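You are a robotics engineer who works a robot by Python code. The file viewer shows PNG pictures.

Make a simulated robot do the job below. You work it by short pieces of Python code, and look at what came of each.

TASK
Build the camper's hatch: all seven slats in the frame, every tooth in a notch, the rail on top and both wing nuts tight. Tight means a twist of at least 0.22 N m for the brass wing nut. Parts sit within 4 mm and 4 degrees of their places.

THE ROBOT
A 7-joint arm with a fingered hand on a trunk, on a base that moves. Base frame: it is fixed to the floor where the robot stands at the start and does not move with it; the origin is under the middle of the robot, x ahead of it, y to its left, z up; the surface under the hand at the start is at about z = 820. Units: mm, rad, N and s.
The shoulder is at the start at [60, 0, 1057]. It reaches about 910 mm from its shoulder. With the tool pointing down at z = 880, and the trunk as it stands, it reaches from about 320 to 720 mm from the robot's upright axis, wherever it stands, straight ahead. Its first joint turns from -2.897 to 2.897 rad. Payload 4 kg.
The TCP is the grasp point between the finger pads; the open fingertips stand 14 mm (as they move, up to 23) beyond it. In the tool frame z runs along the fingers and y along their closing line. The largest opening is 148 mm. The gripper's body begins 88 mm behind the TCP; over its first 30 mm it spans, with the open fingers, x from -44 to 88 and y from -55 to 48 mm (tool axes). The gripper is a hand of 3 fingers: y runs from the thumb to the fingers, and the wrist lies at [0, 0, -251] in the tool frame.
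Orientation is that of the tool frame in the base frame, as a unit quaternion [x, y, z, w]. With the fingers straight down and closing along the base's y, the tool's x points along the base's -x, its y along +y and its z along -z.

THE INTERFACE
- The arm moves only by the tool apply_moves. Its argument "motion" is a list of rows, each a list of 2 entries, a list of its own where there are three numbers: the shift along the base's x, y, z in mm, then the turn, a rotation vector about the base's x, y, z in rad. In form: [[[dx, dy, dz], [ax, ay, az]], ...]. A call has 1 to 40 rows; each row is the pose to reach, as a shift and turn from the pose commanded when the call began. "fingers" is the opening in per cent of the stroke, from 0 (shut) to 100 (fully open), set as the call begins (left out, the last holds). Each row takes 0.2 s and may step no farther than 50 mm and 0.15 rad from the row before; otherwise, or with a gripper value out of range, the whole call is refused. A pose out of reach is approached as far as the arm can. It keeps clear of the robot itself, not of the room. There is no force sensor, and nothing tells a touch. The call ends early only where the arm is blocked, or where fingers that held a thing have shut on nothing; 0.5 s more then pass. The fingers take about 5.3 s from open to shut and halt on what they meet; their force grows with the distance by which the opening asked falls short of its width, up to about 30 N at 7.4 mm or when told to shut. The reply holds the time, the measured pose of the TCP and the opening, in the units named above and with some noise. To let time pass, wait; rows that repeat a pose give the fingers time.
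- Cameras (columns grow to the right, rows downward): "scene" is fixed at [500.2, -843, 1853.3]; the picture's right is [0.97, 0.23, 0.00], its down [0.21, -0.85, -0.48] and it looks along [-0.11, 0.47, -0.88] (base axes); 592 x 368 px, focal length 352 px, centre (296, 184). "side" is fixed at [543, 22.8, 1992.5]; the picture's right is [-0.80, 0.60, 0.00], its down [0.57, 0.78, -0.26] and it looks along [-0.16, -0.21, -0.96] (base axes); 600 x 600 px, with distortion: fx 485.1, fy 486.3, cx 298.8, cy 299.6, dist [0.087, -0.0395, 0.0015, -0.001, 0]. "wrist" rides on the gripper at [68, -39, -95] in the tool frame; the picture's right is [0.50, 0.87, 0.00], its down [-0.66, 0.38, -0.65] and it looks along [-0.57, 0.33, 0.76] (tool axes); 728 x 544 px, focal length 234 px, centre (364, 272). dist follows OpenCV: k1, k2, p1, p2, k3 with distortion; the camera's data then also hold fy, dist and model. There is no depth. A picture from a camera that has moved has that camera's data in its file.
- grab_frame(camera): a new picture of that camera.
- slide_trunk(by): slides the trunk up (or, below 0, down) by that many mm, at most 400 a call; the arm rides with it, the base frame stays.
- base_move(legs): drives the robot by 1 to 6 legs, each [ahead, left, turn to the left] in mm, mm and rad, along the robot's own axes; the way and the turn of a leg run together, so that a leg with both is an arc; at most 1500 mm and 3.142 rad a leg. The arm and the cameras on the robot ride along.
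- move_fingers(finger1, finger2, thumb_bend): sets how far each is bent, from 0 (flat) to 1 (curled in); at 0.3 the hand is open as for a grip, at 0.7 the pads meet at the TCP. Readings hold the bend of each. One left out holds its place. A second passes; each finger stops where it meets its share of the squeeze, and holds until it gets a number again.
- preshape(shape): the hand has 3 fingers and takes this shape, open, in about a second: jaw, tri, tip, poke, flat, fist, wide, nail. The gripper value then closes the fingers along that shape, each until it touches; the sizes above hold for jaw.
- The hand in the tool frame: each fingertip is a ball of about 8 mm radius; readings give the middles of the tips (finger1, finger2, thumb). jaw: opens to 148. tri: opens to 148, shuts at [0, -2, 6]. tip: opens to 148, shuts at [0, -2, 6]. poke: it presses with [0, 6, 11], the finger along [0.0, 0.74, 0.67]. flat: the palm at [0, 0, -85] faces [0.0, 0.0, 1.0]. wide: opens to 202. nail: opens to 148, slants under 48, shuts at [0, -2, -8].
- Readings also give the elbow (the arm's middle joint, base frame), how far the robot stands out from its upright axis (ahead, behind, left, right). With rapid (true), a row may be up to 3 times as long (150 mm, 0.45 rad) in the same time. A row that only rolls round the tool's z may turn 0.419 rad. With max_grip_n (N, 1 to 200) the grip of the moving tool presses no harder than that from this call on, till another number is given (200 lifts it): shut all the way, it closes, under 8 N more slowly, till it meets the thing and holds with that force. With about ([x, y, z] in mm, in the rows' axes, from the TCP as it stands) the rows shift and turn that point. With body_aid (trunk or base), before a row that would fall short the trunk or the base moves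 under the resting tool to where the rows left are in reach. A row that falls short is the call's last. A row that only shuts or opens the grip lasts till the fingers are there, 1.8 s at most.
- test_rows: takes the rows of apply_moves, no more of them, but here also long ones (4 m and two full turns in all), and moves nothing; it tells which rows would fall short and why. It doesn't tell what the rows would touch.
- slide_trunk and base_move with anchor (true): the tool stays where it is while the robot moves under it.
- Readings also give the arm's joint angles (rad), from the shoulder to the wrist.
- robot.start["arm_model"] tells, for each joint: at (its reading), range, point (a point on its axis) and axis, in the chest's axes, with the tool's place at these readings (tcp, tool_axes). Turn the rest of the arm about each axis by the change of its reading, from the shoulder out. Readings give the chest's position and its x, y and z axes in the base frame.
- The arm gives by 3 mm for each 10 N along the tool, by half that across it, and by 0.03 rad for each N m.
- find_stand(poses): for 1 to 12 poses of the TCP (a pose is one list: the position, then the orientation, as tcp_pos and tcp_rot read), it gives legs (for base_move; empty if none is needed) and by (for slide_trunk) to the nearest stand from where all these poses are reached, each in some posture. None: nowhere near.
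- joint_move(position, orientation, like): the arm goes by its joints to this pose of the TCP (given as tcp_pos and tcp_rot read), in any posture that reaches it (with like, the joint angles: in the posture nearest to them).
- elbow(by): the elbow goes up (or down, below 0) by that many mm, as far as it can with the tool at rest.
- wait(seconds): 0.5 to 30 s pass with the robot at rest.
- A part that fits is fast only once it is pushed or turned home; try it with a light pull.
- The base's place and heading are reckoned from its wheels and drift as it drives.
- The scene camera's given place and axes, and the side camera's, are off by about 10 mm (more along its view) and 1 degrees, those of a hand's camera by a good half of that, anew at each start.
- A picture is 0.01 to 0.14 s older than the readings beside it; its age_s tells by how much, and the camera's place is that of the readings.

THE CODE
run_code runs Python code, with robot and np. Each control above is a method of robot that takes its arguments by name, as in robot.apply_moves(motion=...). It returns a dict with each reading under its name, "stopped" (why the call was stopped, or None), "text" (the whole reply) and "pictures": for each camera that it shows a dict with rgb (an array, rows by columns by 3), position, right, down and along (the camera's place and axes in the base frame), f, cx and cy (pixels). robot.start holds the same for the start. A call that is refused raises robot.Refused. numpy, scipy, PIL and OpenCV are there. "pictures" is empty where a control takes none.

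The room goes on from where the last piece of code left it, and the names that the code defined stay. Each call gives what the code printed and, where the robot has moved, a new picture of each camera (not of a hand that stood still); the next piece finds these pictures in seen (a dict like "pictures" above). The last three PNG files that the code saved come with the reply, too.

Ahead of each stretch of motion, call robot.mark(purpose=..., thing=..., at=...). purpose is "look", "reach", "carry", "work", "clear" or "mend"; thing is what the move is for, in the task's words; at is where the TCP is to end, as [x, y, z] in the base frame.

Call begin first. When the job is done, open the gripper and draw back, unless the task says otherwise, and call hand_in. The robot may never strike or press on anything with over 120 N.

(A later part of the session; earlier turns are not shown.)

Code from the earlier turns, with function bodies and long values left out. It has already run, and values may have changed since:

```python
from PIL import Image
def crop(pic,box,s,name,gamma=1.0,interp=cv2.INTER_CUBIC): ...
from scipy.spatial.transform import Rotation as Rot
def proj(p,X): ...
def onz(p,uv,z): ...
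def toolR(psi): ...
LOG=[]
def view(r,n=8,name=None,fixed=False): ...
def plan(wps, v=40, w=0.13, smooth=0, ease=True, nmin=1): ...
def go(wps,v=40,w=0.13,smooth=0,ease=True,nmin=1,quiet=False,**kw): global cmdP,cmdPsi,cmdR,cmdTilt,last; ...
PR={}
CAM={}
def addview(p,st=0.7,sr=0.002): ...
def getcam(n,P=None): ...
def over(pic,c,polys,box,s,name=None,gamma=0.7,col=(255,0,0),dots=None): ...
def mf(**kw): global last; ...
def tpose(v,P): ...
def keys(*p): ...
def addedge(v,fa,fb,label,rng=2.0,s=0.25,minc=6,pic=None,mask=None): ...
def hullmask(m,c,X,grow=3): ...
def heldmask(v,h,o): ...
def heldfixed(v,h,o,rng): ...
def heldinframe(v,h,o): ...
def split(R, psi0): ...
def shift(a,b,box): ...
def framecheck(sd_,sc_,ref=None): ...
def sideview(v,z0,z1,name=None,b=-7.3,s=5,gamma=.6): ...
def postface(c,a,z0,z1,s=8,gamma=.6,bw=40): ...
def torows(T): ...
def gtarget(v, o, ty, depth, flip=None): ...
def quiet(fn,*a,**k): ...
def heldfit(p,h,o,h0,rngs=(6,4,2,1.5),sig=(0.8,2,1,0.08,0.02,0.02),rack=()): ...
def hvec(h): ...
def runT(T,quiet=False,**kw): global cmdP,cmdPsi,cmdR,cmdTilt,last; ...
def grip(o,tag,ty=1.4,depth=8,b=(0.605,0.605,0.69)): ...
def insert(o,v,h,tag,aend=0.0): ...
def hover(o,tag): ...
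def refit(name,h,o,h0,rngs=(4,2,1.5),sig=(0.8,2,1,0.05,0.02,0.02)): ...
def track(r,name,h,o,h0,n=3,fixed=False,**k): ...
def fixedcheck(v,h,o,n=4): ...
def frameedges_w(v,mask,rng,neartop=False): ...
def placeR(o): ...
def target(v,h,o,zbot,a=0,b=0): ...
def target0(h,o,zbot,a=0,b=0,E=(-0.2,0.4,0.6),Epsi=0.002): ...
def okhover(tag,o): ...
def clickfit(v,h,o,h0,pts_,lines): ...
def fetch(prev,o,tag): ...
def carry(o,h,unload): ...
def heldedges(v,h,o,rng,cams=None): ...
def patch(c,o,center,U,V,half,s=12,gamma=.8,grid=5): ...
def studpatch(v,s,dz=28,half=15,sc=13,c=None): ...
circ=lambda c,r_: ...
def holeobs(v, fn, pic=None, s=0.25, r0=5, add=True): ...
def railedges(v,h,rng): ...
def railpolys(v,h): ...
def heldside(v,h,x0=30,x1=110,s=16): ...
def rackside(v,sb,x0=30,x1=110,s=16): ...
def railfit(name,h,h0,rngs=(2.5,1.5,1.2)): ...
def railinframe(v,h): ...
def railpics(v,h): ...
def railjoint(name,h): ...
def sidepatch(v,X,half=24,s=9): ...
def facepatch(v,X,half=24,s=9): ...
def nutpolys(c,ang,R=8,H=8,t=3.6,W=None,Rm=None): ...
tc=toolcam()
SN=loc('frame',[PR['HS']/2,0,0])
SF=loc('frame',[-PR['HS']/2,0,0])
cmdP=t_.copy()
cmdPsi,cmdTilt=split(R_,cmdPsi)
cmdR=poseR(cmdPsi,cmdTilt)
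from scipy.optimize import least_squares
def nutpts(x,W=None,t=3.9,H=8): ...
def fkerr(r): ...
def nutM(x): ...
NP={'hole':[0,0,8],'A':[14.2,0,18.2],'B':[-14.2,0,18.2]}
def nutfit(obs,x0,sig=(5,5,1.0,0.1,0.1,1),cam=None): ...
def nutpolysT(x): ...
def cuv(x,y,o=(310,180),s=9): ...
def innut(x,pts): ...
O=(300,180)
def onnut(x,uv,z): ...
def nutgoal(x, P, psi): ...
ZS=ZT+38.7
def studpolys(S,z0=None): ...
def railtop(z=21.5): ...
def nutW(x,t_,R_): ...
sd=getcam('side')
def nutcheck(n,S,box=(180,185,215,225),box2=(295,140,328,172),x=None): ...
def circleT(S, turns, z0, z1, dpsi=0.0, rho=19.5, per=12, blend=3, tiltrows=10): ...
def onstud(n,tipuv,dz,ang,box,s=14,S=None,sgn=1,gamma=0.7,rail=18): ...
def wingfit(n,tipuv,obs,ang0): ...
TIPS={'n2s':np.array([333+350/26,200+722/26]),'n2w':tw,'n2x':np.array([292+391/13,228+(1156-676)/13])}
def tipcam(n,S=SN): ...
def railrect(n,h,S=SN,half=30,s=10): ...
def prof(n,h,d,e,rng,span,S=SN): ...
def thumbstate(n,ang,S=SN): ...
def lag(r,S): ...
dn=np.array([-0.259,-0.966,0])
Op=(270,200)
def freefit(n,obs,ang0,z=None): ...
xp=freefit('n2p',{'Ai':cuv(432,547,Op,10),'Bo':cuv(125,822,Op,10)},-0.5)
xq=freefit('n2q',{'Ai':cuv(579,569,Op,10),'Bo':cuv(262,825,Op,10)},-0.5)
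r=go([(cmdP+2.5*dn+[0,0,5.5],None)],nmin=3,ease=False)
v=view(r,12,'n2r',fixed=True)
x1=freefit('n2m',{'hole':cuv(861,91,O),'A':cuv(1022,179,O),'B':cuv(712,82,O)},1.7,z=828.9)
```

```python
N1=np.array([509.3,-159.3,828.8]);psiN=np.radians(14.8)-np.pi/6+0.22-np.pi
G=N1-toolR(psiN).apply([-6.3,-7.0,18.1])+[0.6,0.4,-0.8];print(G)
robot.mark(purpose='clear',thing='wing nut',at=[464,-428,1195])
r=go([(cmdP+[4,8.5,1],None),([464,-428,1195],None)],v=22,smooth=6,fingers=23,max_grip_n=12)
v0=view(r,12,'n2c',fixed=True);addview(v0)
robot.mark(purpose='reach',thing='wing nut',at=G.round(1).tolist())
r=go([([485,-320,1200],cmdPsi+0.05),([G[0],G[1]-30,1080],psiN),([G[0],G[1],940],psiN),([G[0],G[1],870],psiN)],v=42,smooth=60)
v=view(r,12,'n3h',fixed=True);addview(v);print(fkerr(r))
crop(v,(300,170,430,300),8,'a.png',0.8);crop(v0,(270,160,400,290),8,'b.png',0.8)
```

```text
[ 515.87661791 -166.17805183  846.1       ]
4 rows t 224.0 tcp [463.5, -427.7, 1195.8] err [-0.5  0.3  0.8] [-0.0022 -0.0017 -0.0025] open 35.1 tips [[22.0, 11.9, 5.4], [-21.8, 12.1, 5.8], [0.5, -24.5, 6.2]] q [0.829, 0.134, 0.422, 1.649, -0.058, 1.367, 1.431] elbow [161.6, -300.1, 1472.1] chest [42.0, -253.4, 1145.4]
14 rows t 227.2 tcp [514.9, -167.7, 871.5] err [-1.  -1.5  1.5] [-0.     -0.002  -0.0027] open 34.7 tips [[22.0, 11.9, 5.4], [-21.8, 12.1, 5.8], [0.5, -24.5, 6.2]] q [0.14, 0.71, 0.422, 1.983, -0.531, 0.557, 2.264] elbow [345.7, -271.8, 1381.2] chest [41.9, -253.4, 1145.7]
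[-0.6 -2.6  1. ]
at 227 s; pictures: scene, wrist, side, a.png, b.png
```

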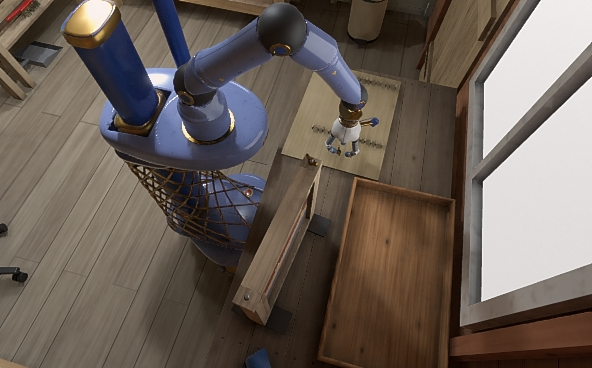

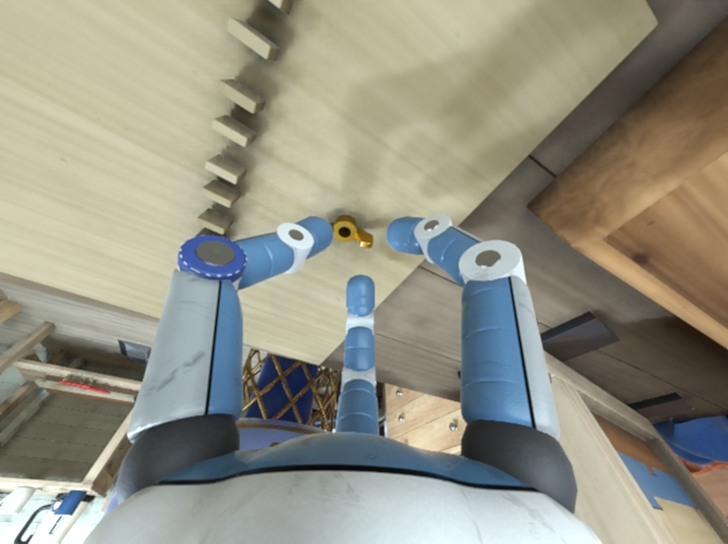

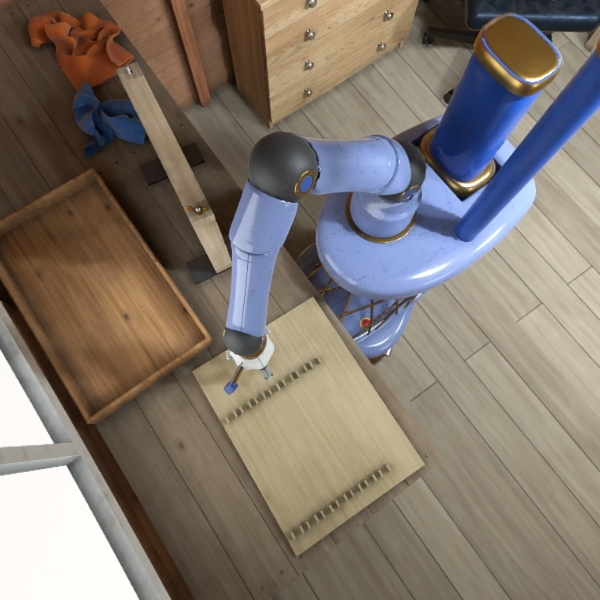

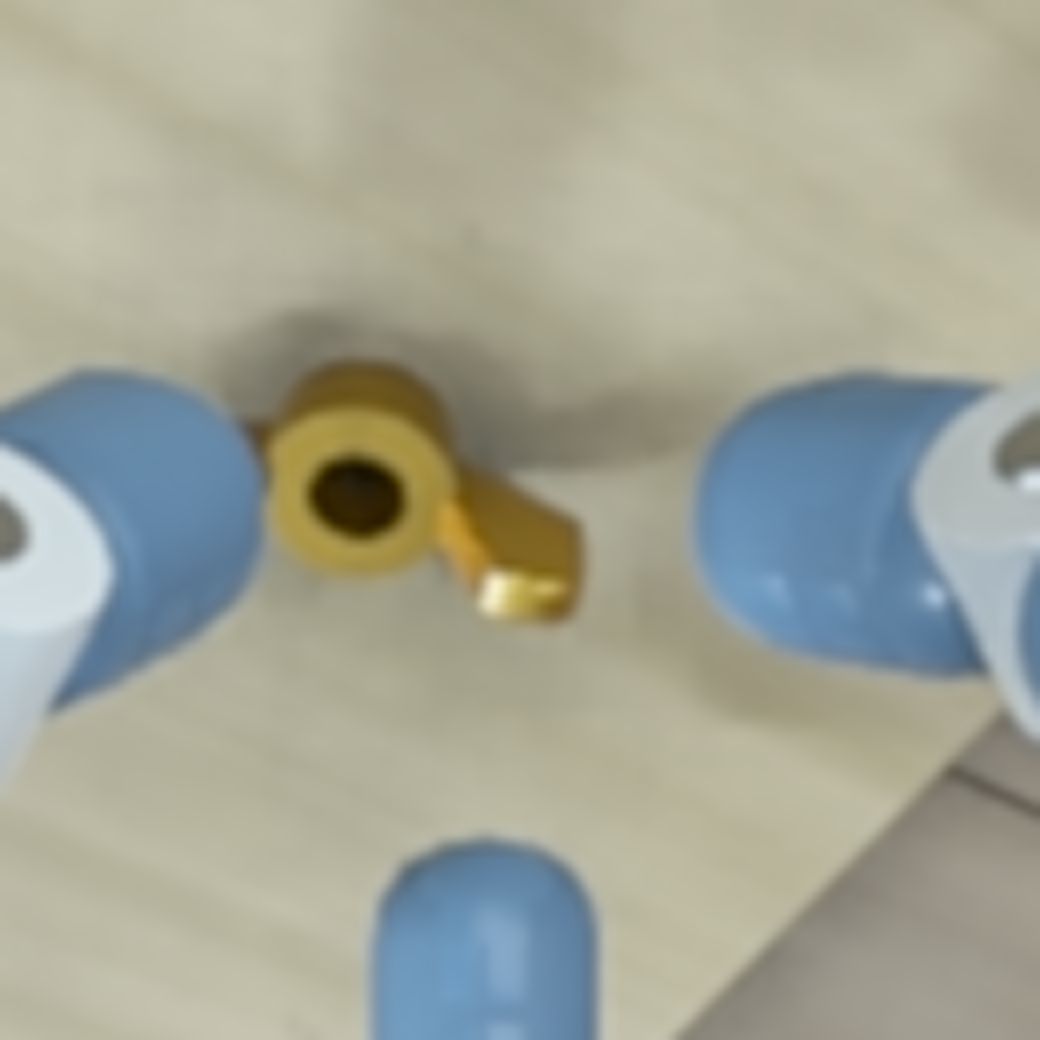

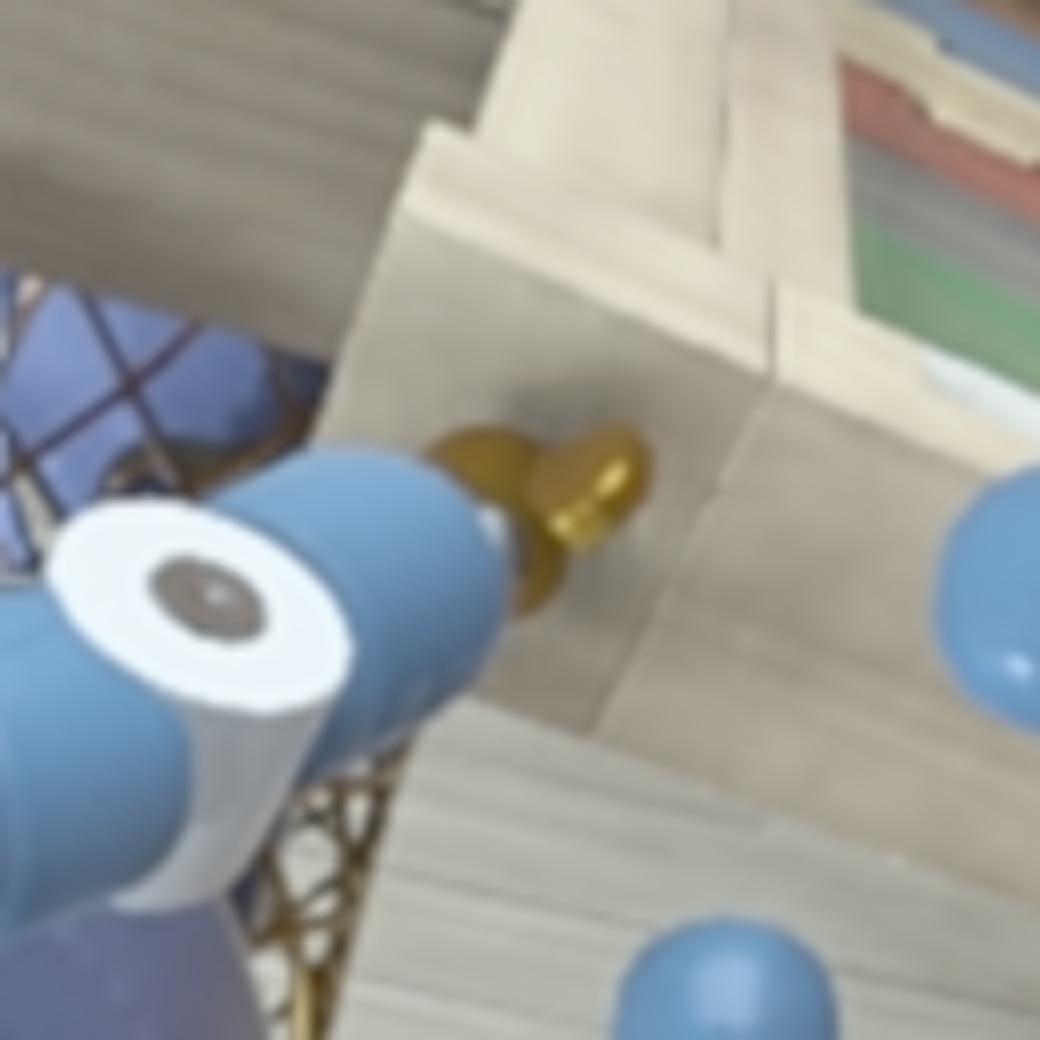

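```python
Oh=(300,170)
xh=nutfit({'hole':cuv(357,497,Oh,8),'A':cuv(524,598,Oh,8)},[-6,-7,42.6,0,0,1.28],(9,9,0.5,0.003,0.003,1))
d=cmdR.apply(xh[:3]-[-6.3,-7.0,18.0]);print(d)
assert np.abs(d[:2]).max()<4
r=go([(cmdP+[d[0],d[1],-7],None),(cmdP+[d[0],d[1],-24.4],None)],v=14)
v=view(r,12,'n3e',fixed=False);addview(v);print(fkerr(r))
crop(v,(300,180,420,300),9,'a.png',0.8)
```

```text
nut base [-7.9 -8.3 42.7] tilt deg [-0.  0.] ang 71.5 res [-0.12 -0.02  0.12  0.03]
[ -1.58298258   1.41406059 -24.68751271]
4 rows t 228.4 tcp [514.1, -166.3, 847.5] err [-0.2 -1.5  1.9] [-0.     -0.002  -0.0027] open 34.7 tips [[22.0, 11.9, 5.4], [-21.8, 12.1, 5.8], [0.5, -24.5, 6.2]] q [0.099, 0.763, 0.375, 1.977, -0.555, 0.501, 2.292] elbow [356.3, -264.9, 1366.9] chest [42.1, -253.3, 1145.7]
[ 0.5 -2.1  0.9]
at 228 s; pictures: scene, wrist, side, a.png
```

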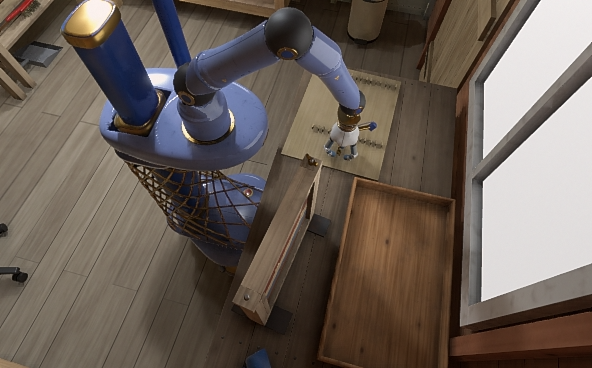

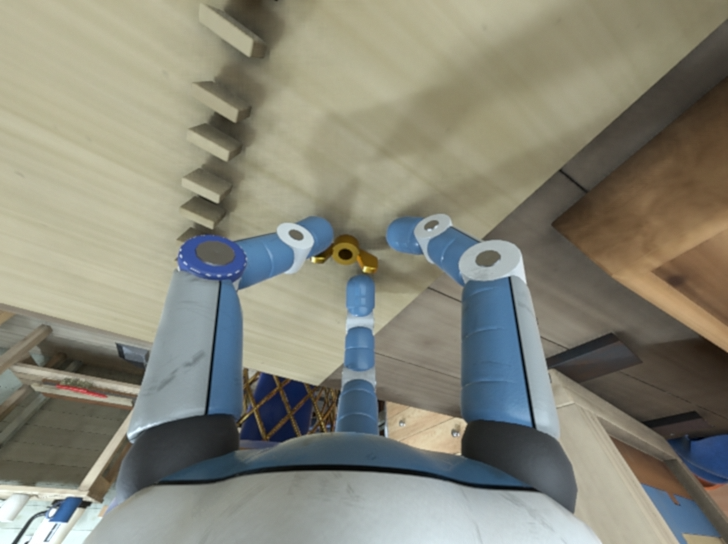

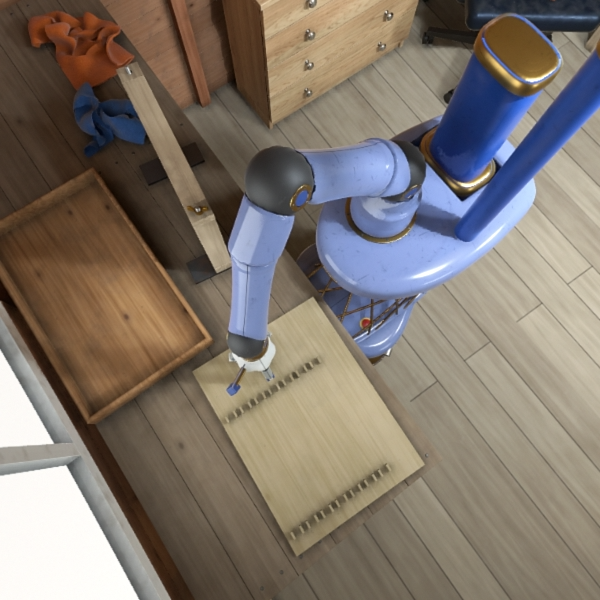

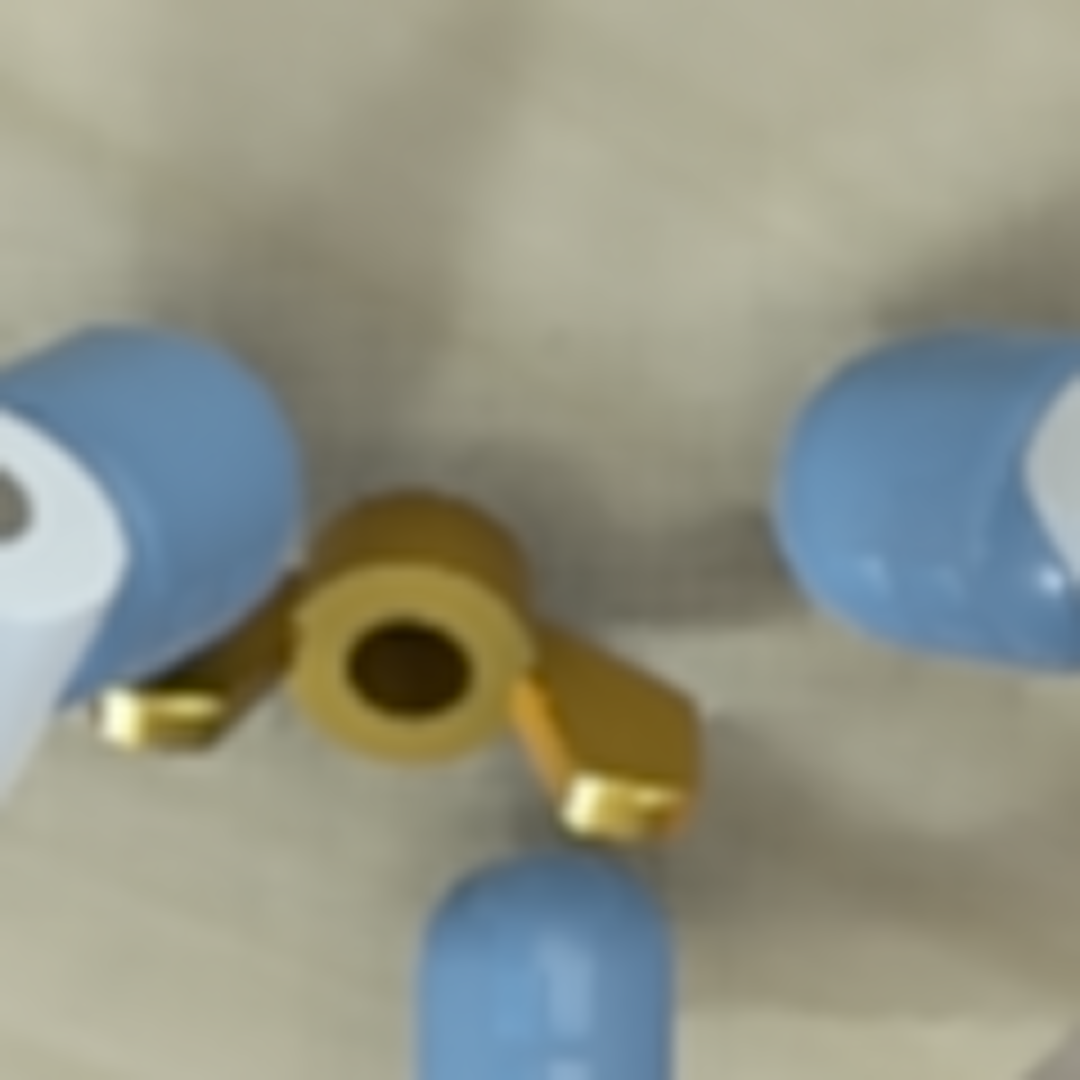

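```python
r=mf(finger1=0.70,finger2=0.697)
robot.mark(purpose='carry',thing='wing nut',at=[float(SF[0])+6,float(SF[1])-7,1161])
r=go([(cmdP+[0,0,24],None)],v=8,ease=False)
v=view(r,12,'n3l',fixed=False);addview(v)
crop(v,(300,180,420,300),9,'a.png',0.8)
```

```text
t 229.6 tcp [514.0, -166.4, 847.6] err [-0.3 -1.6  2. ] [-0.002  -0.002  -0.0027] open 17.4 bend [0.68, 0.68, 0.6] tips [[10.0, 5.9, 7.1], [-10.2, 5.9, 5.8], [0.5, -24.5, 6.2]] 
3 rows t 230.6 tcp [512.9, -166.3, 872.1] err [-1.4 -1.5  2.5] [-0.0001 -0.004  -0.0007] open 15.5 tips [[7.1, 3.8, 6.3], [-8.8, 4.8, 5.9], [0.5, -24.5, 6.2]] q [0.143, 0.709, 0.435, 1.986, -0.543, 0.559, 2.281] elbow [346.4, -270.6, 1379.4] chest [40.5, -251.7, 1144.9]
at 231 s; pictures: scene, wrist, side, a.png
```

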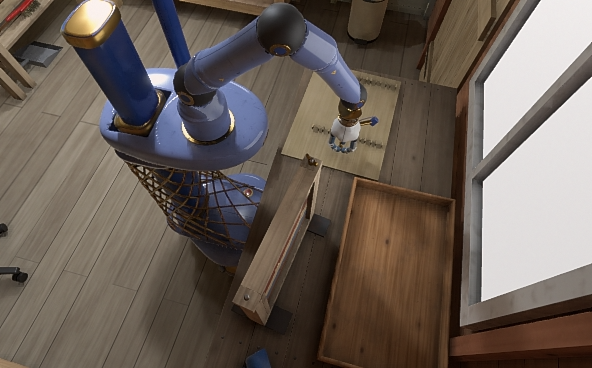

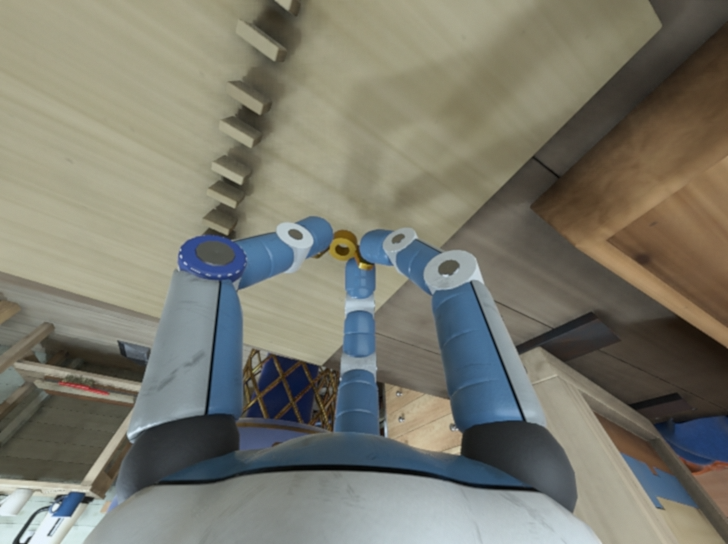

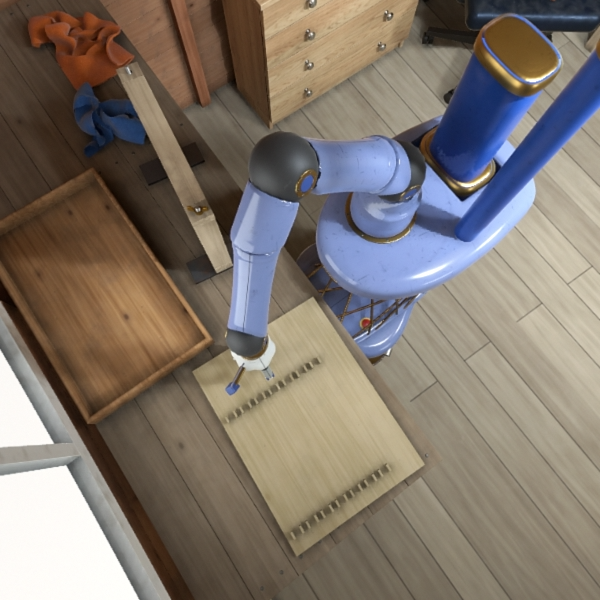

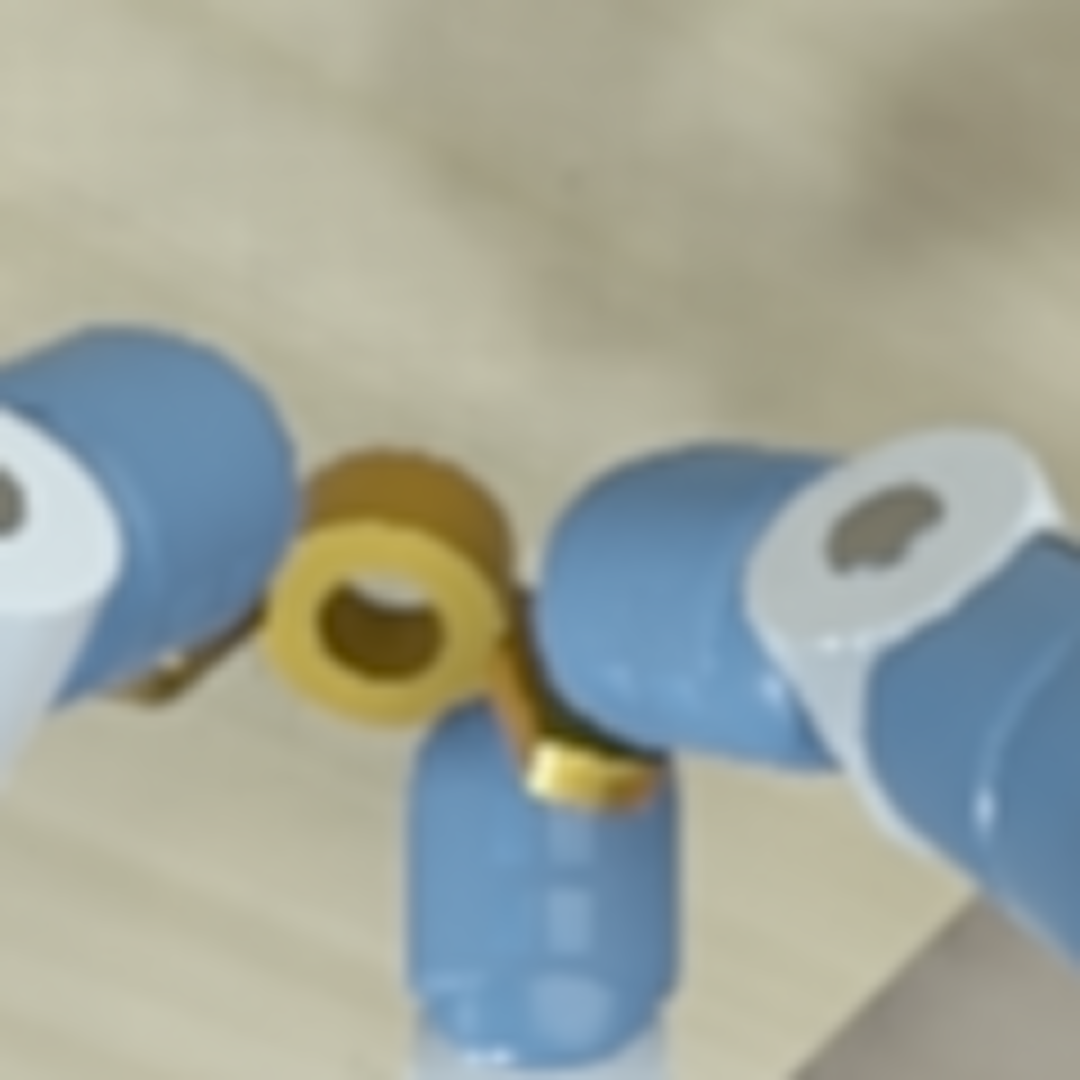

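```python
x0=np.array([-5,-8,18.2,0,0,1.28])
xm=nutfit({'hole':cuv(382,627,O),'A':cuv(588,777,O),'Bi':cuv(180,680,O),'Ai':cuv(530,766,O)},x0,(5,5,0.7,0.3,0.3,1))
print(innut(xm,[[7.6,4.4,5.5],[-8.6,5.0,5.9],[0,-24.5,6]]))
over(v,tc,nutpolysT(xm),(300,215,400,295),11,'b.png')
g=nutgoal(xm,[SF[0]+0.8,SF[1]+0.5,ZS+18],-5.1);print(g)
T=plan([([512,-215,1090],-3.3),([500,-330,1225],-3.75),([440,-600,1225],-4.7,g[2]),(g[0]+[4,18,22],-5.06),g],v=42,smooth=70)
print(len(T),robot.test_rows(motion=torows(T))['text'])
T2=[T[-1]]
for k in np.linspace(0,1,17):
    a=-4*np.pi*k;psi=-5.1+1.05*min(1,2*k);T2.append(np.r_[np.array([SF[0]+19.5*np.cos(a),SF[1]+19.5*np.sin(a),1156-4*k])-toolR(psi).apply([0,-36,6]),psi,0,0,0])
print(robot.test_rows(motion=torows(np.vstack([T[::2],T2])))['text'])
print(T[:,:4].round(1))
```

```text
nut base [-5.5 -8.4 19.7] tilt deg [-3.4  0.9] ang 73.6 res [ 0.04  0.01 -0.1   0.14 -0.49 -0.05  0.57 -0.02]
[[ 16.8   8.9  13.2]
 [ 12.8  -6.8  13.1]
 [-13.    9.8  14.6]]
(array([ 384.69185737, -740.6451359 , 1191.93125666]), -5.1, array([-0.00820605, -0.06118888,  0.        ]))
22 every row is in reach
fingertips at the last pose, as now bent (base frame): [[378.0, -747.0, 1187.0], [383.0, -731.0, 1187.0], [407.0, -750.0, 1189.0]]
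every row is in reach
fingertips at the last pose, as now bent (base frame): [[387.0, -771.0, 1153.0], [376.0, -758.0, 1153.0], [405.0, -746.0, 1153.0]]
[[ 514.1 -168.5  885.9   -3.2]
 [ 513.8 -175.9  918.6   -3.2]
 [ 513.4 -185.2  959.5   -3.2]
 [ 512.9 -194.6 1000.3   -3.3]
 [ 512.4 -204.6 1041.    -3.3]
 [ 511.2 -219.6 1080.1   -3.3]
 [ 509.3 -240.1 1116.5   -3.4]
 [ 506.7 -265.7 1149.5   -3.5]
 [ 503.7 -293.3 1180.9   -3.6]
 [ 499.1 -325.8 1206.3   -3.7]
 [ 492.6 -361.3 1220.5   -3.9]
 [ 485.  -397.7 1225.    -4. ]
 [ 476.8 -434.4 1225.    -4.1]
 [ 468.6 -471.2 1225.    -4.2]
 [ 460.4 -508.  1225.    -4.4]
 [ 452.1 -544.9 1224.9   -4.5]
 [ 442.  -583.1 1224.2   -4.6]
 [ 429.2 -622.7 1222.3   -4.8]
 [ 414.2 -661.7 1219.4   -4.9]
 [ 398.3 -700.2 1214.5   -5. ]
 [ 387.2 -729.9 1204.5   -5.1]
 [ 384.7 -740.6 1191.9   -5.1]]
at 231 s; pictures: scene, wrist, side, b.png
```

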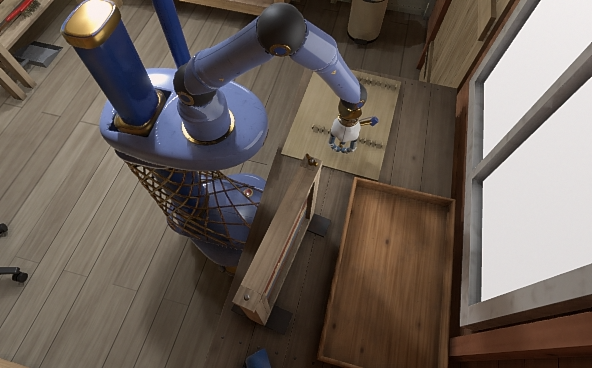

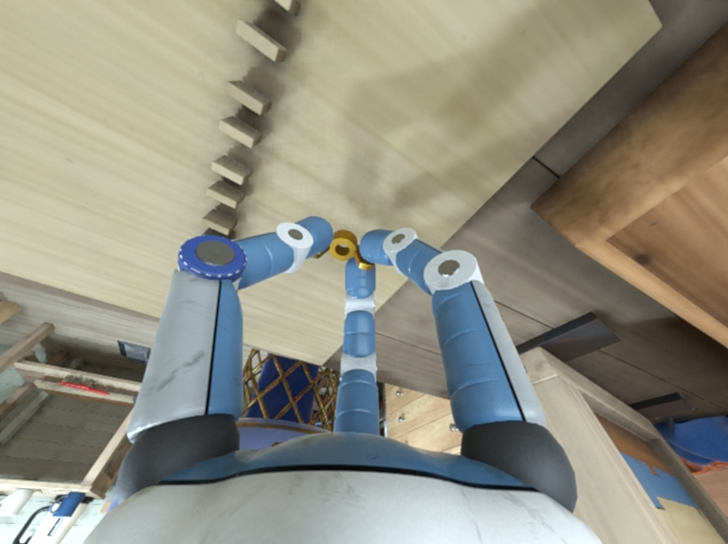

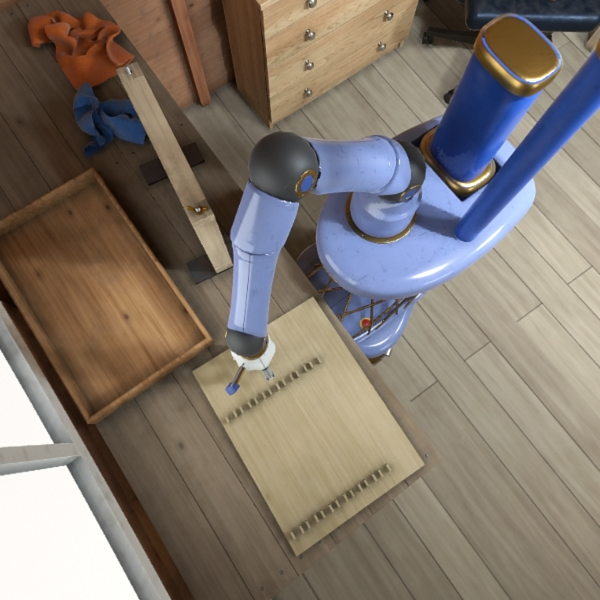

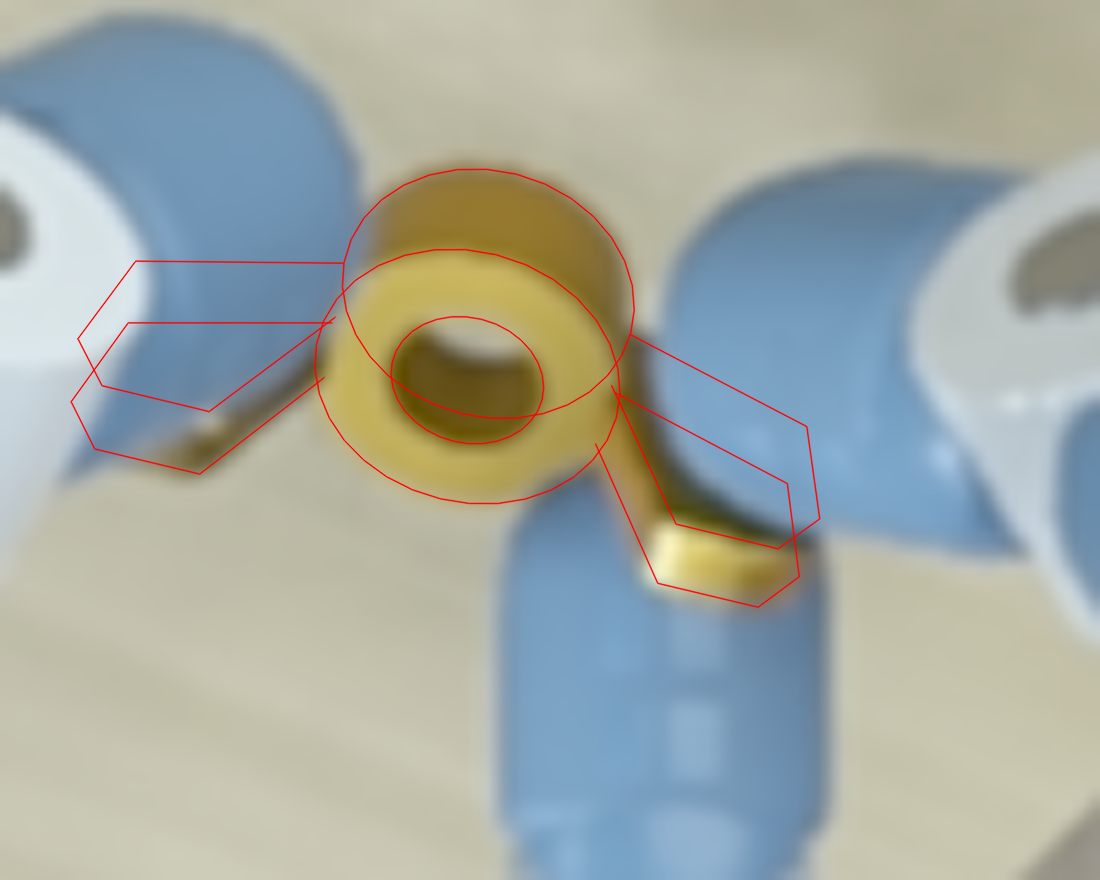

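```python
xm[:3]=onz(tc,cuv(382,627,O),11.0)-8*nutM(xm)[:,2]
g=nutgoal(xm,[SF[0]+0.8,SF[1]+0.5,ZS+19],-5.1)
r=go([([512,-215,1090],-3.3),([500,-330,1215],-3.75),([440,-600,1215],-4.7,g[2]),(g[0]+[4,18,14],-5.06),g],v=40,smooth=70)
v=view(r,12,'n3s',fixed=True);addview(v);print(fkerr(r))
crop(v,(300,180,420,300),9,'c.png',0.8)
BF=(110,48,145,88)
nutcheck('n3s',SF,BF,x=xm)
```

```text
23 rows t 235.7 tcp [383.1, -741.6, 1192.5] err [-1.6 -1.5  0.3] [ 0.0023  0.0018 -0.001 ] open 15.9 tips [[7.1, 3.8, 6.3], [-8.8, 4.8, 5.9], [0.5, -24.5, 6.2]] q [1.1, 0.651, 0.072, 0.874, 0.003, 1.581, 2.485] elbow [207.4, -459.8, 1389.2] chest [40.6, -252.0, 1145.1]
[-2.1  0.3  0.2]
nut base [ 394.1 -740.3 1174.1]
at 236 s; pictures: scene, wrist, side, c.png, b.png, a.png
```

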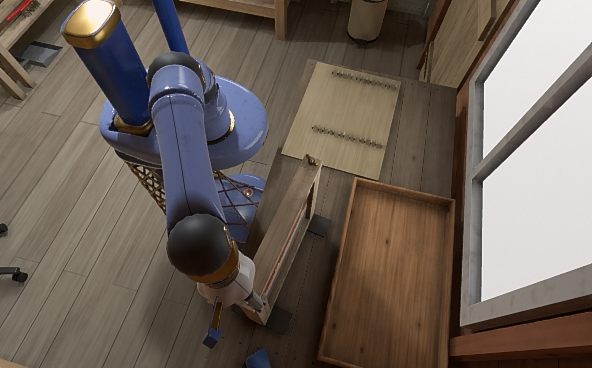

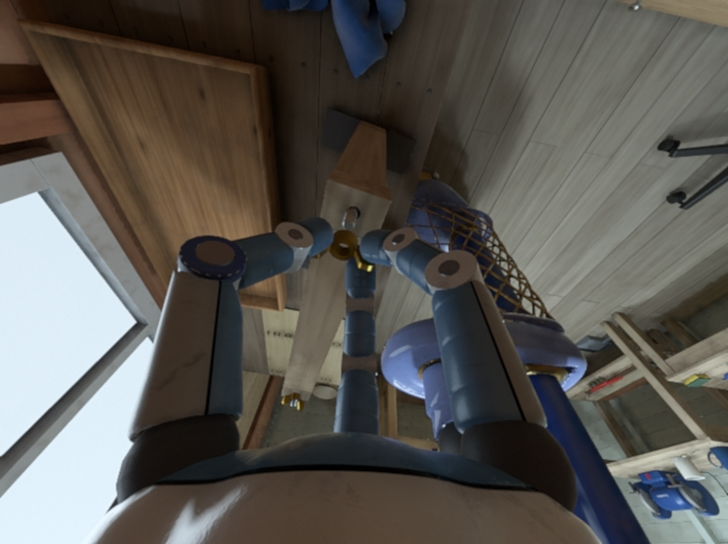

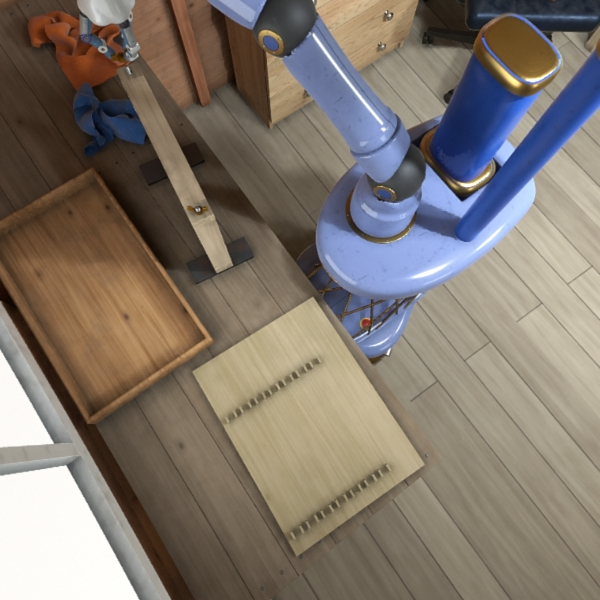

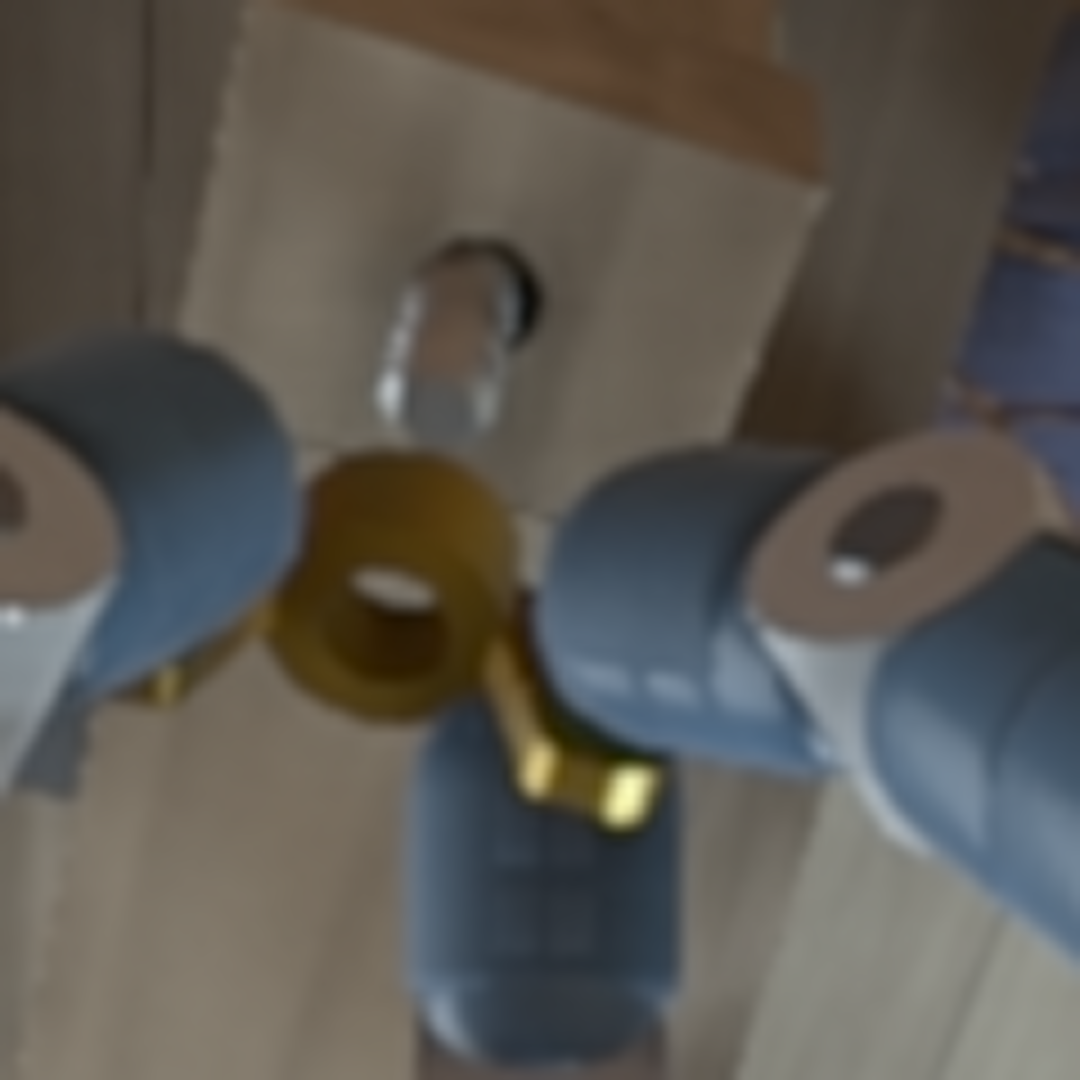

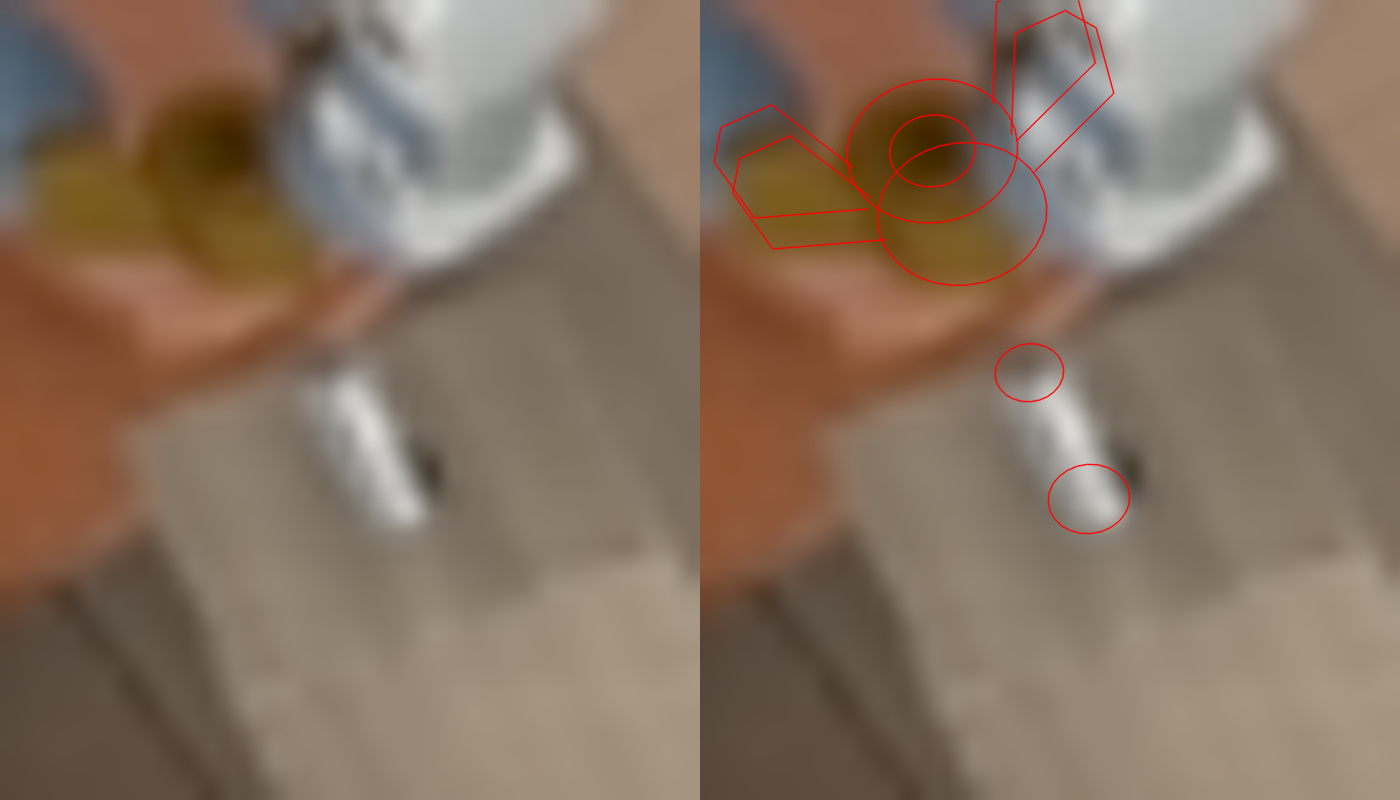

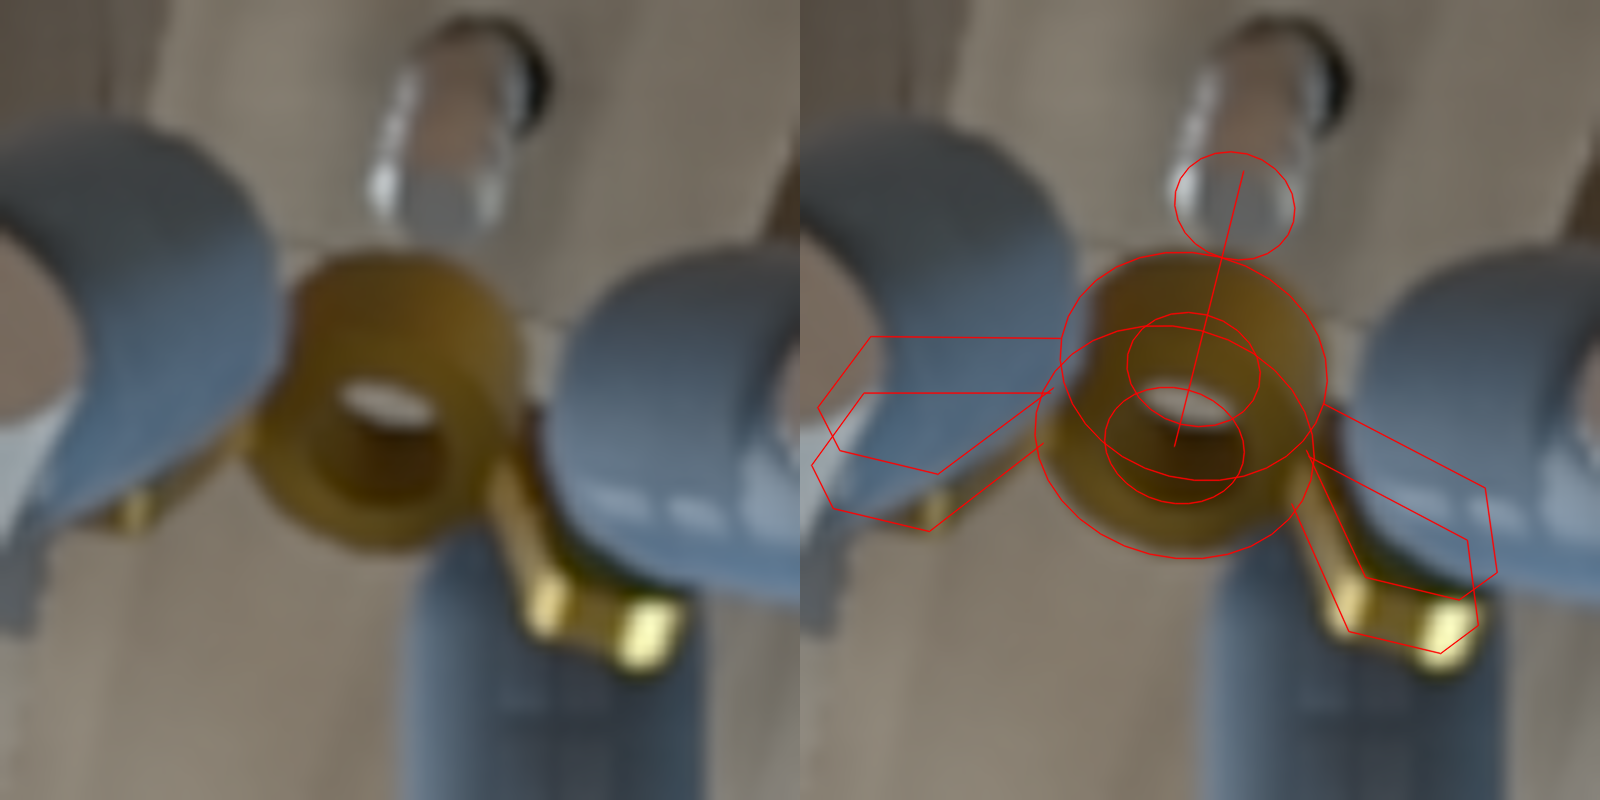

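```python
TIPS['n3s']=np.array([305+44.2,205+20.7]);print(onz(getcam('n3s'),TIPS['n3s'],ZS))
r=go([(cmdP+[-0.4,0.1,-18],None)],v=8)
v=view(r,12,'n3t',fixed=True);addview(v);print(fkerr(r))
nutcheck('n3t',SF,BF,x=xm)
```

```text
[ 393.52577989 -740.75291733 1154.81206607]
4 rows t 236.7 tcp [383.7, -740.9, 1174.5] err [-0.6 -0.9  0.3] [0.0011 0.0035 0.0017] open 15.9 tips [[7.1, 3.8, 6.3], [-8.8, 4.8, 5.9], [0.5, -24.5, 6.2]] q [1.1, 0.639, 0.068, 0.949, 0.007, 1.518, 2.482] elbow [204.6, -455.1, 1394.7] chest [40.6, -252.1, 1145.1]
[-1.6  0.6  0.5]
nut base [ 394.7 -739.6 1156.1]
at 237 s; pictures: scene, wrist, side, b.png, a.png
```

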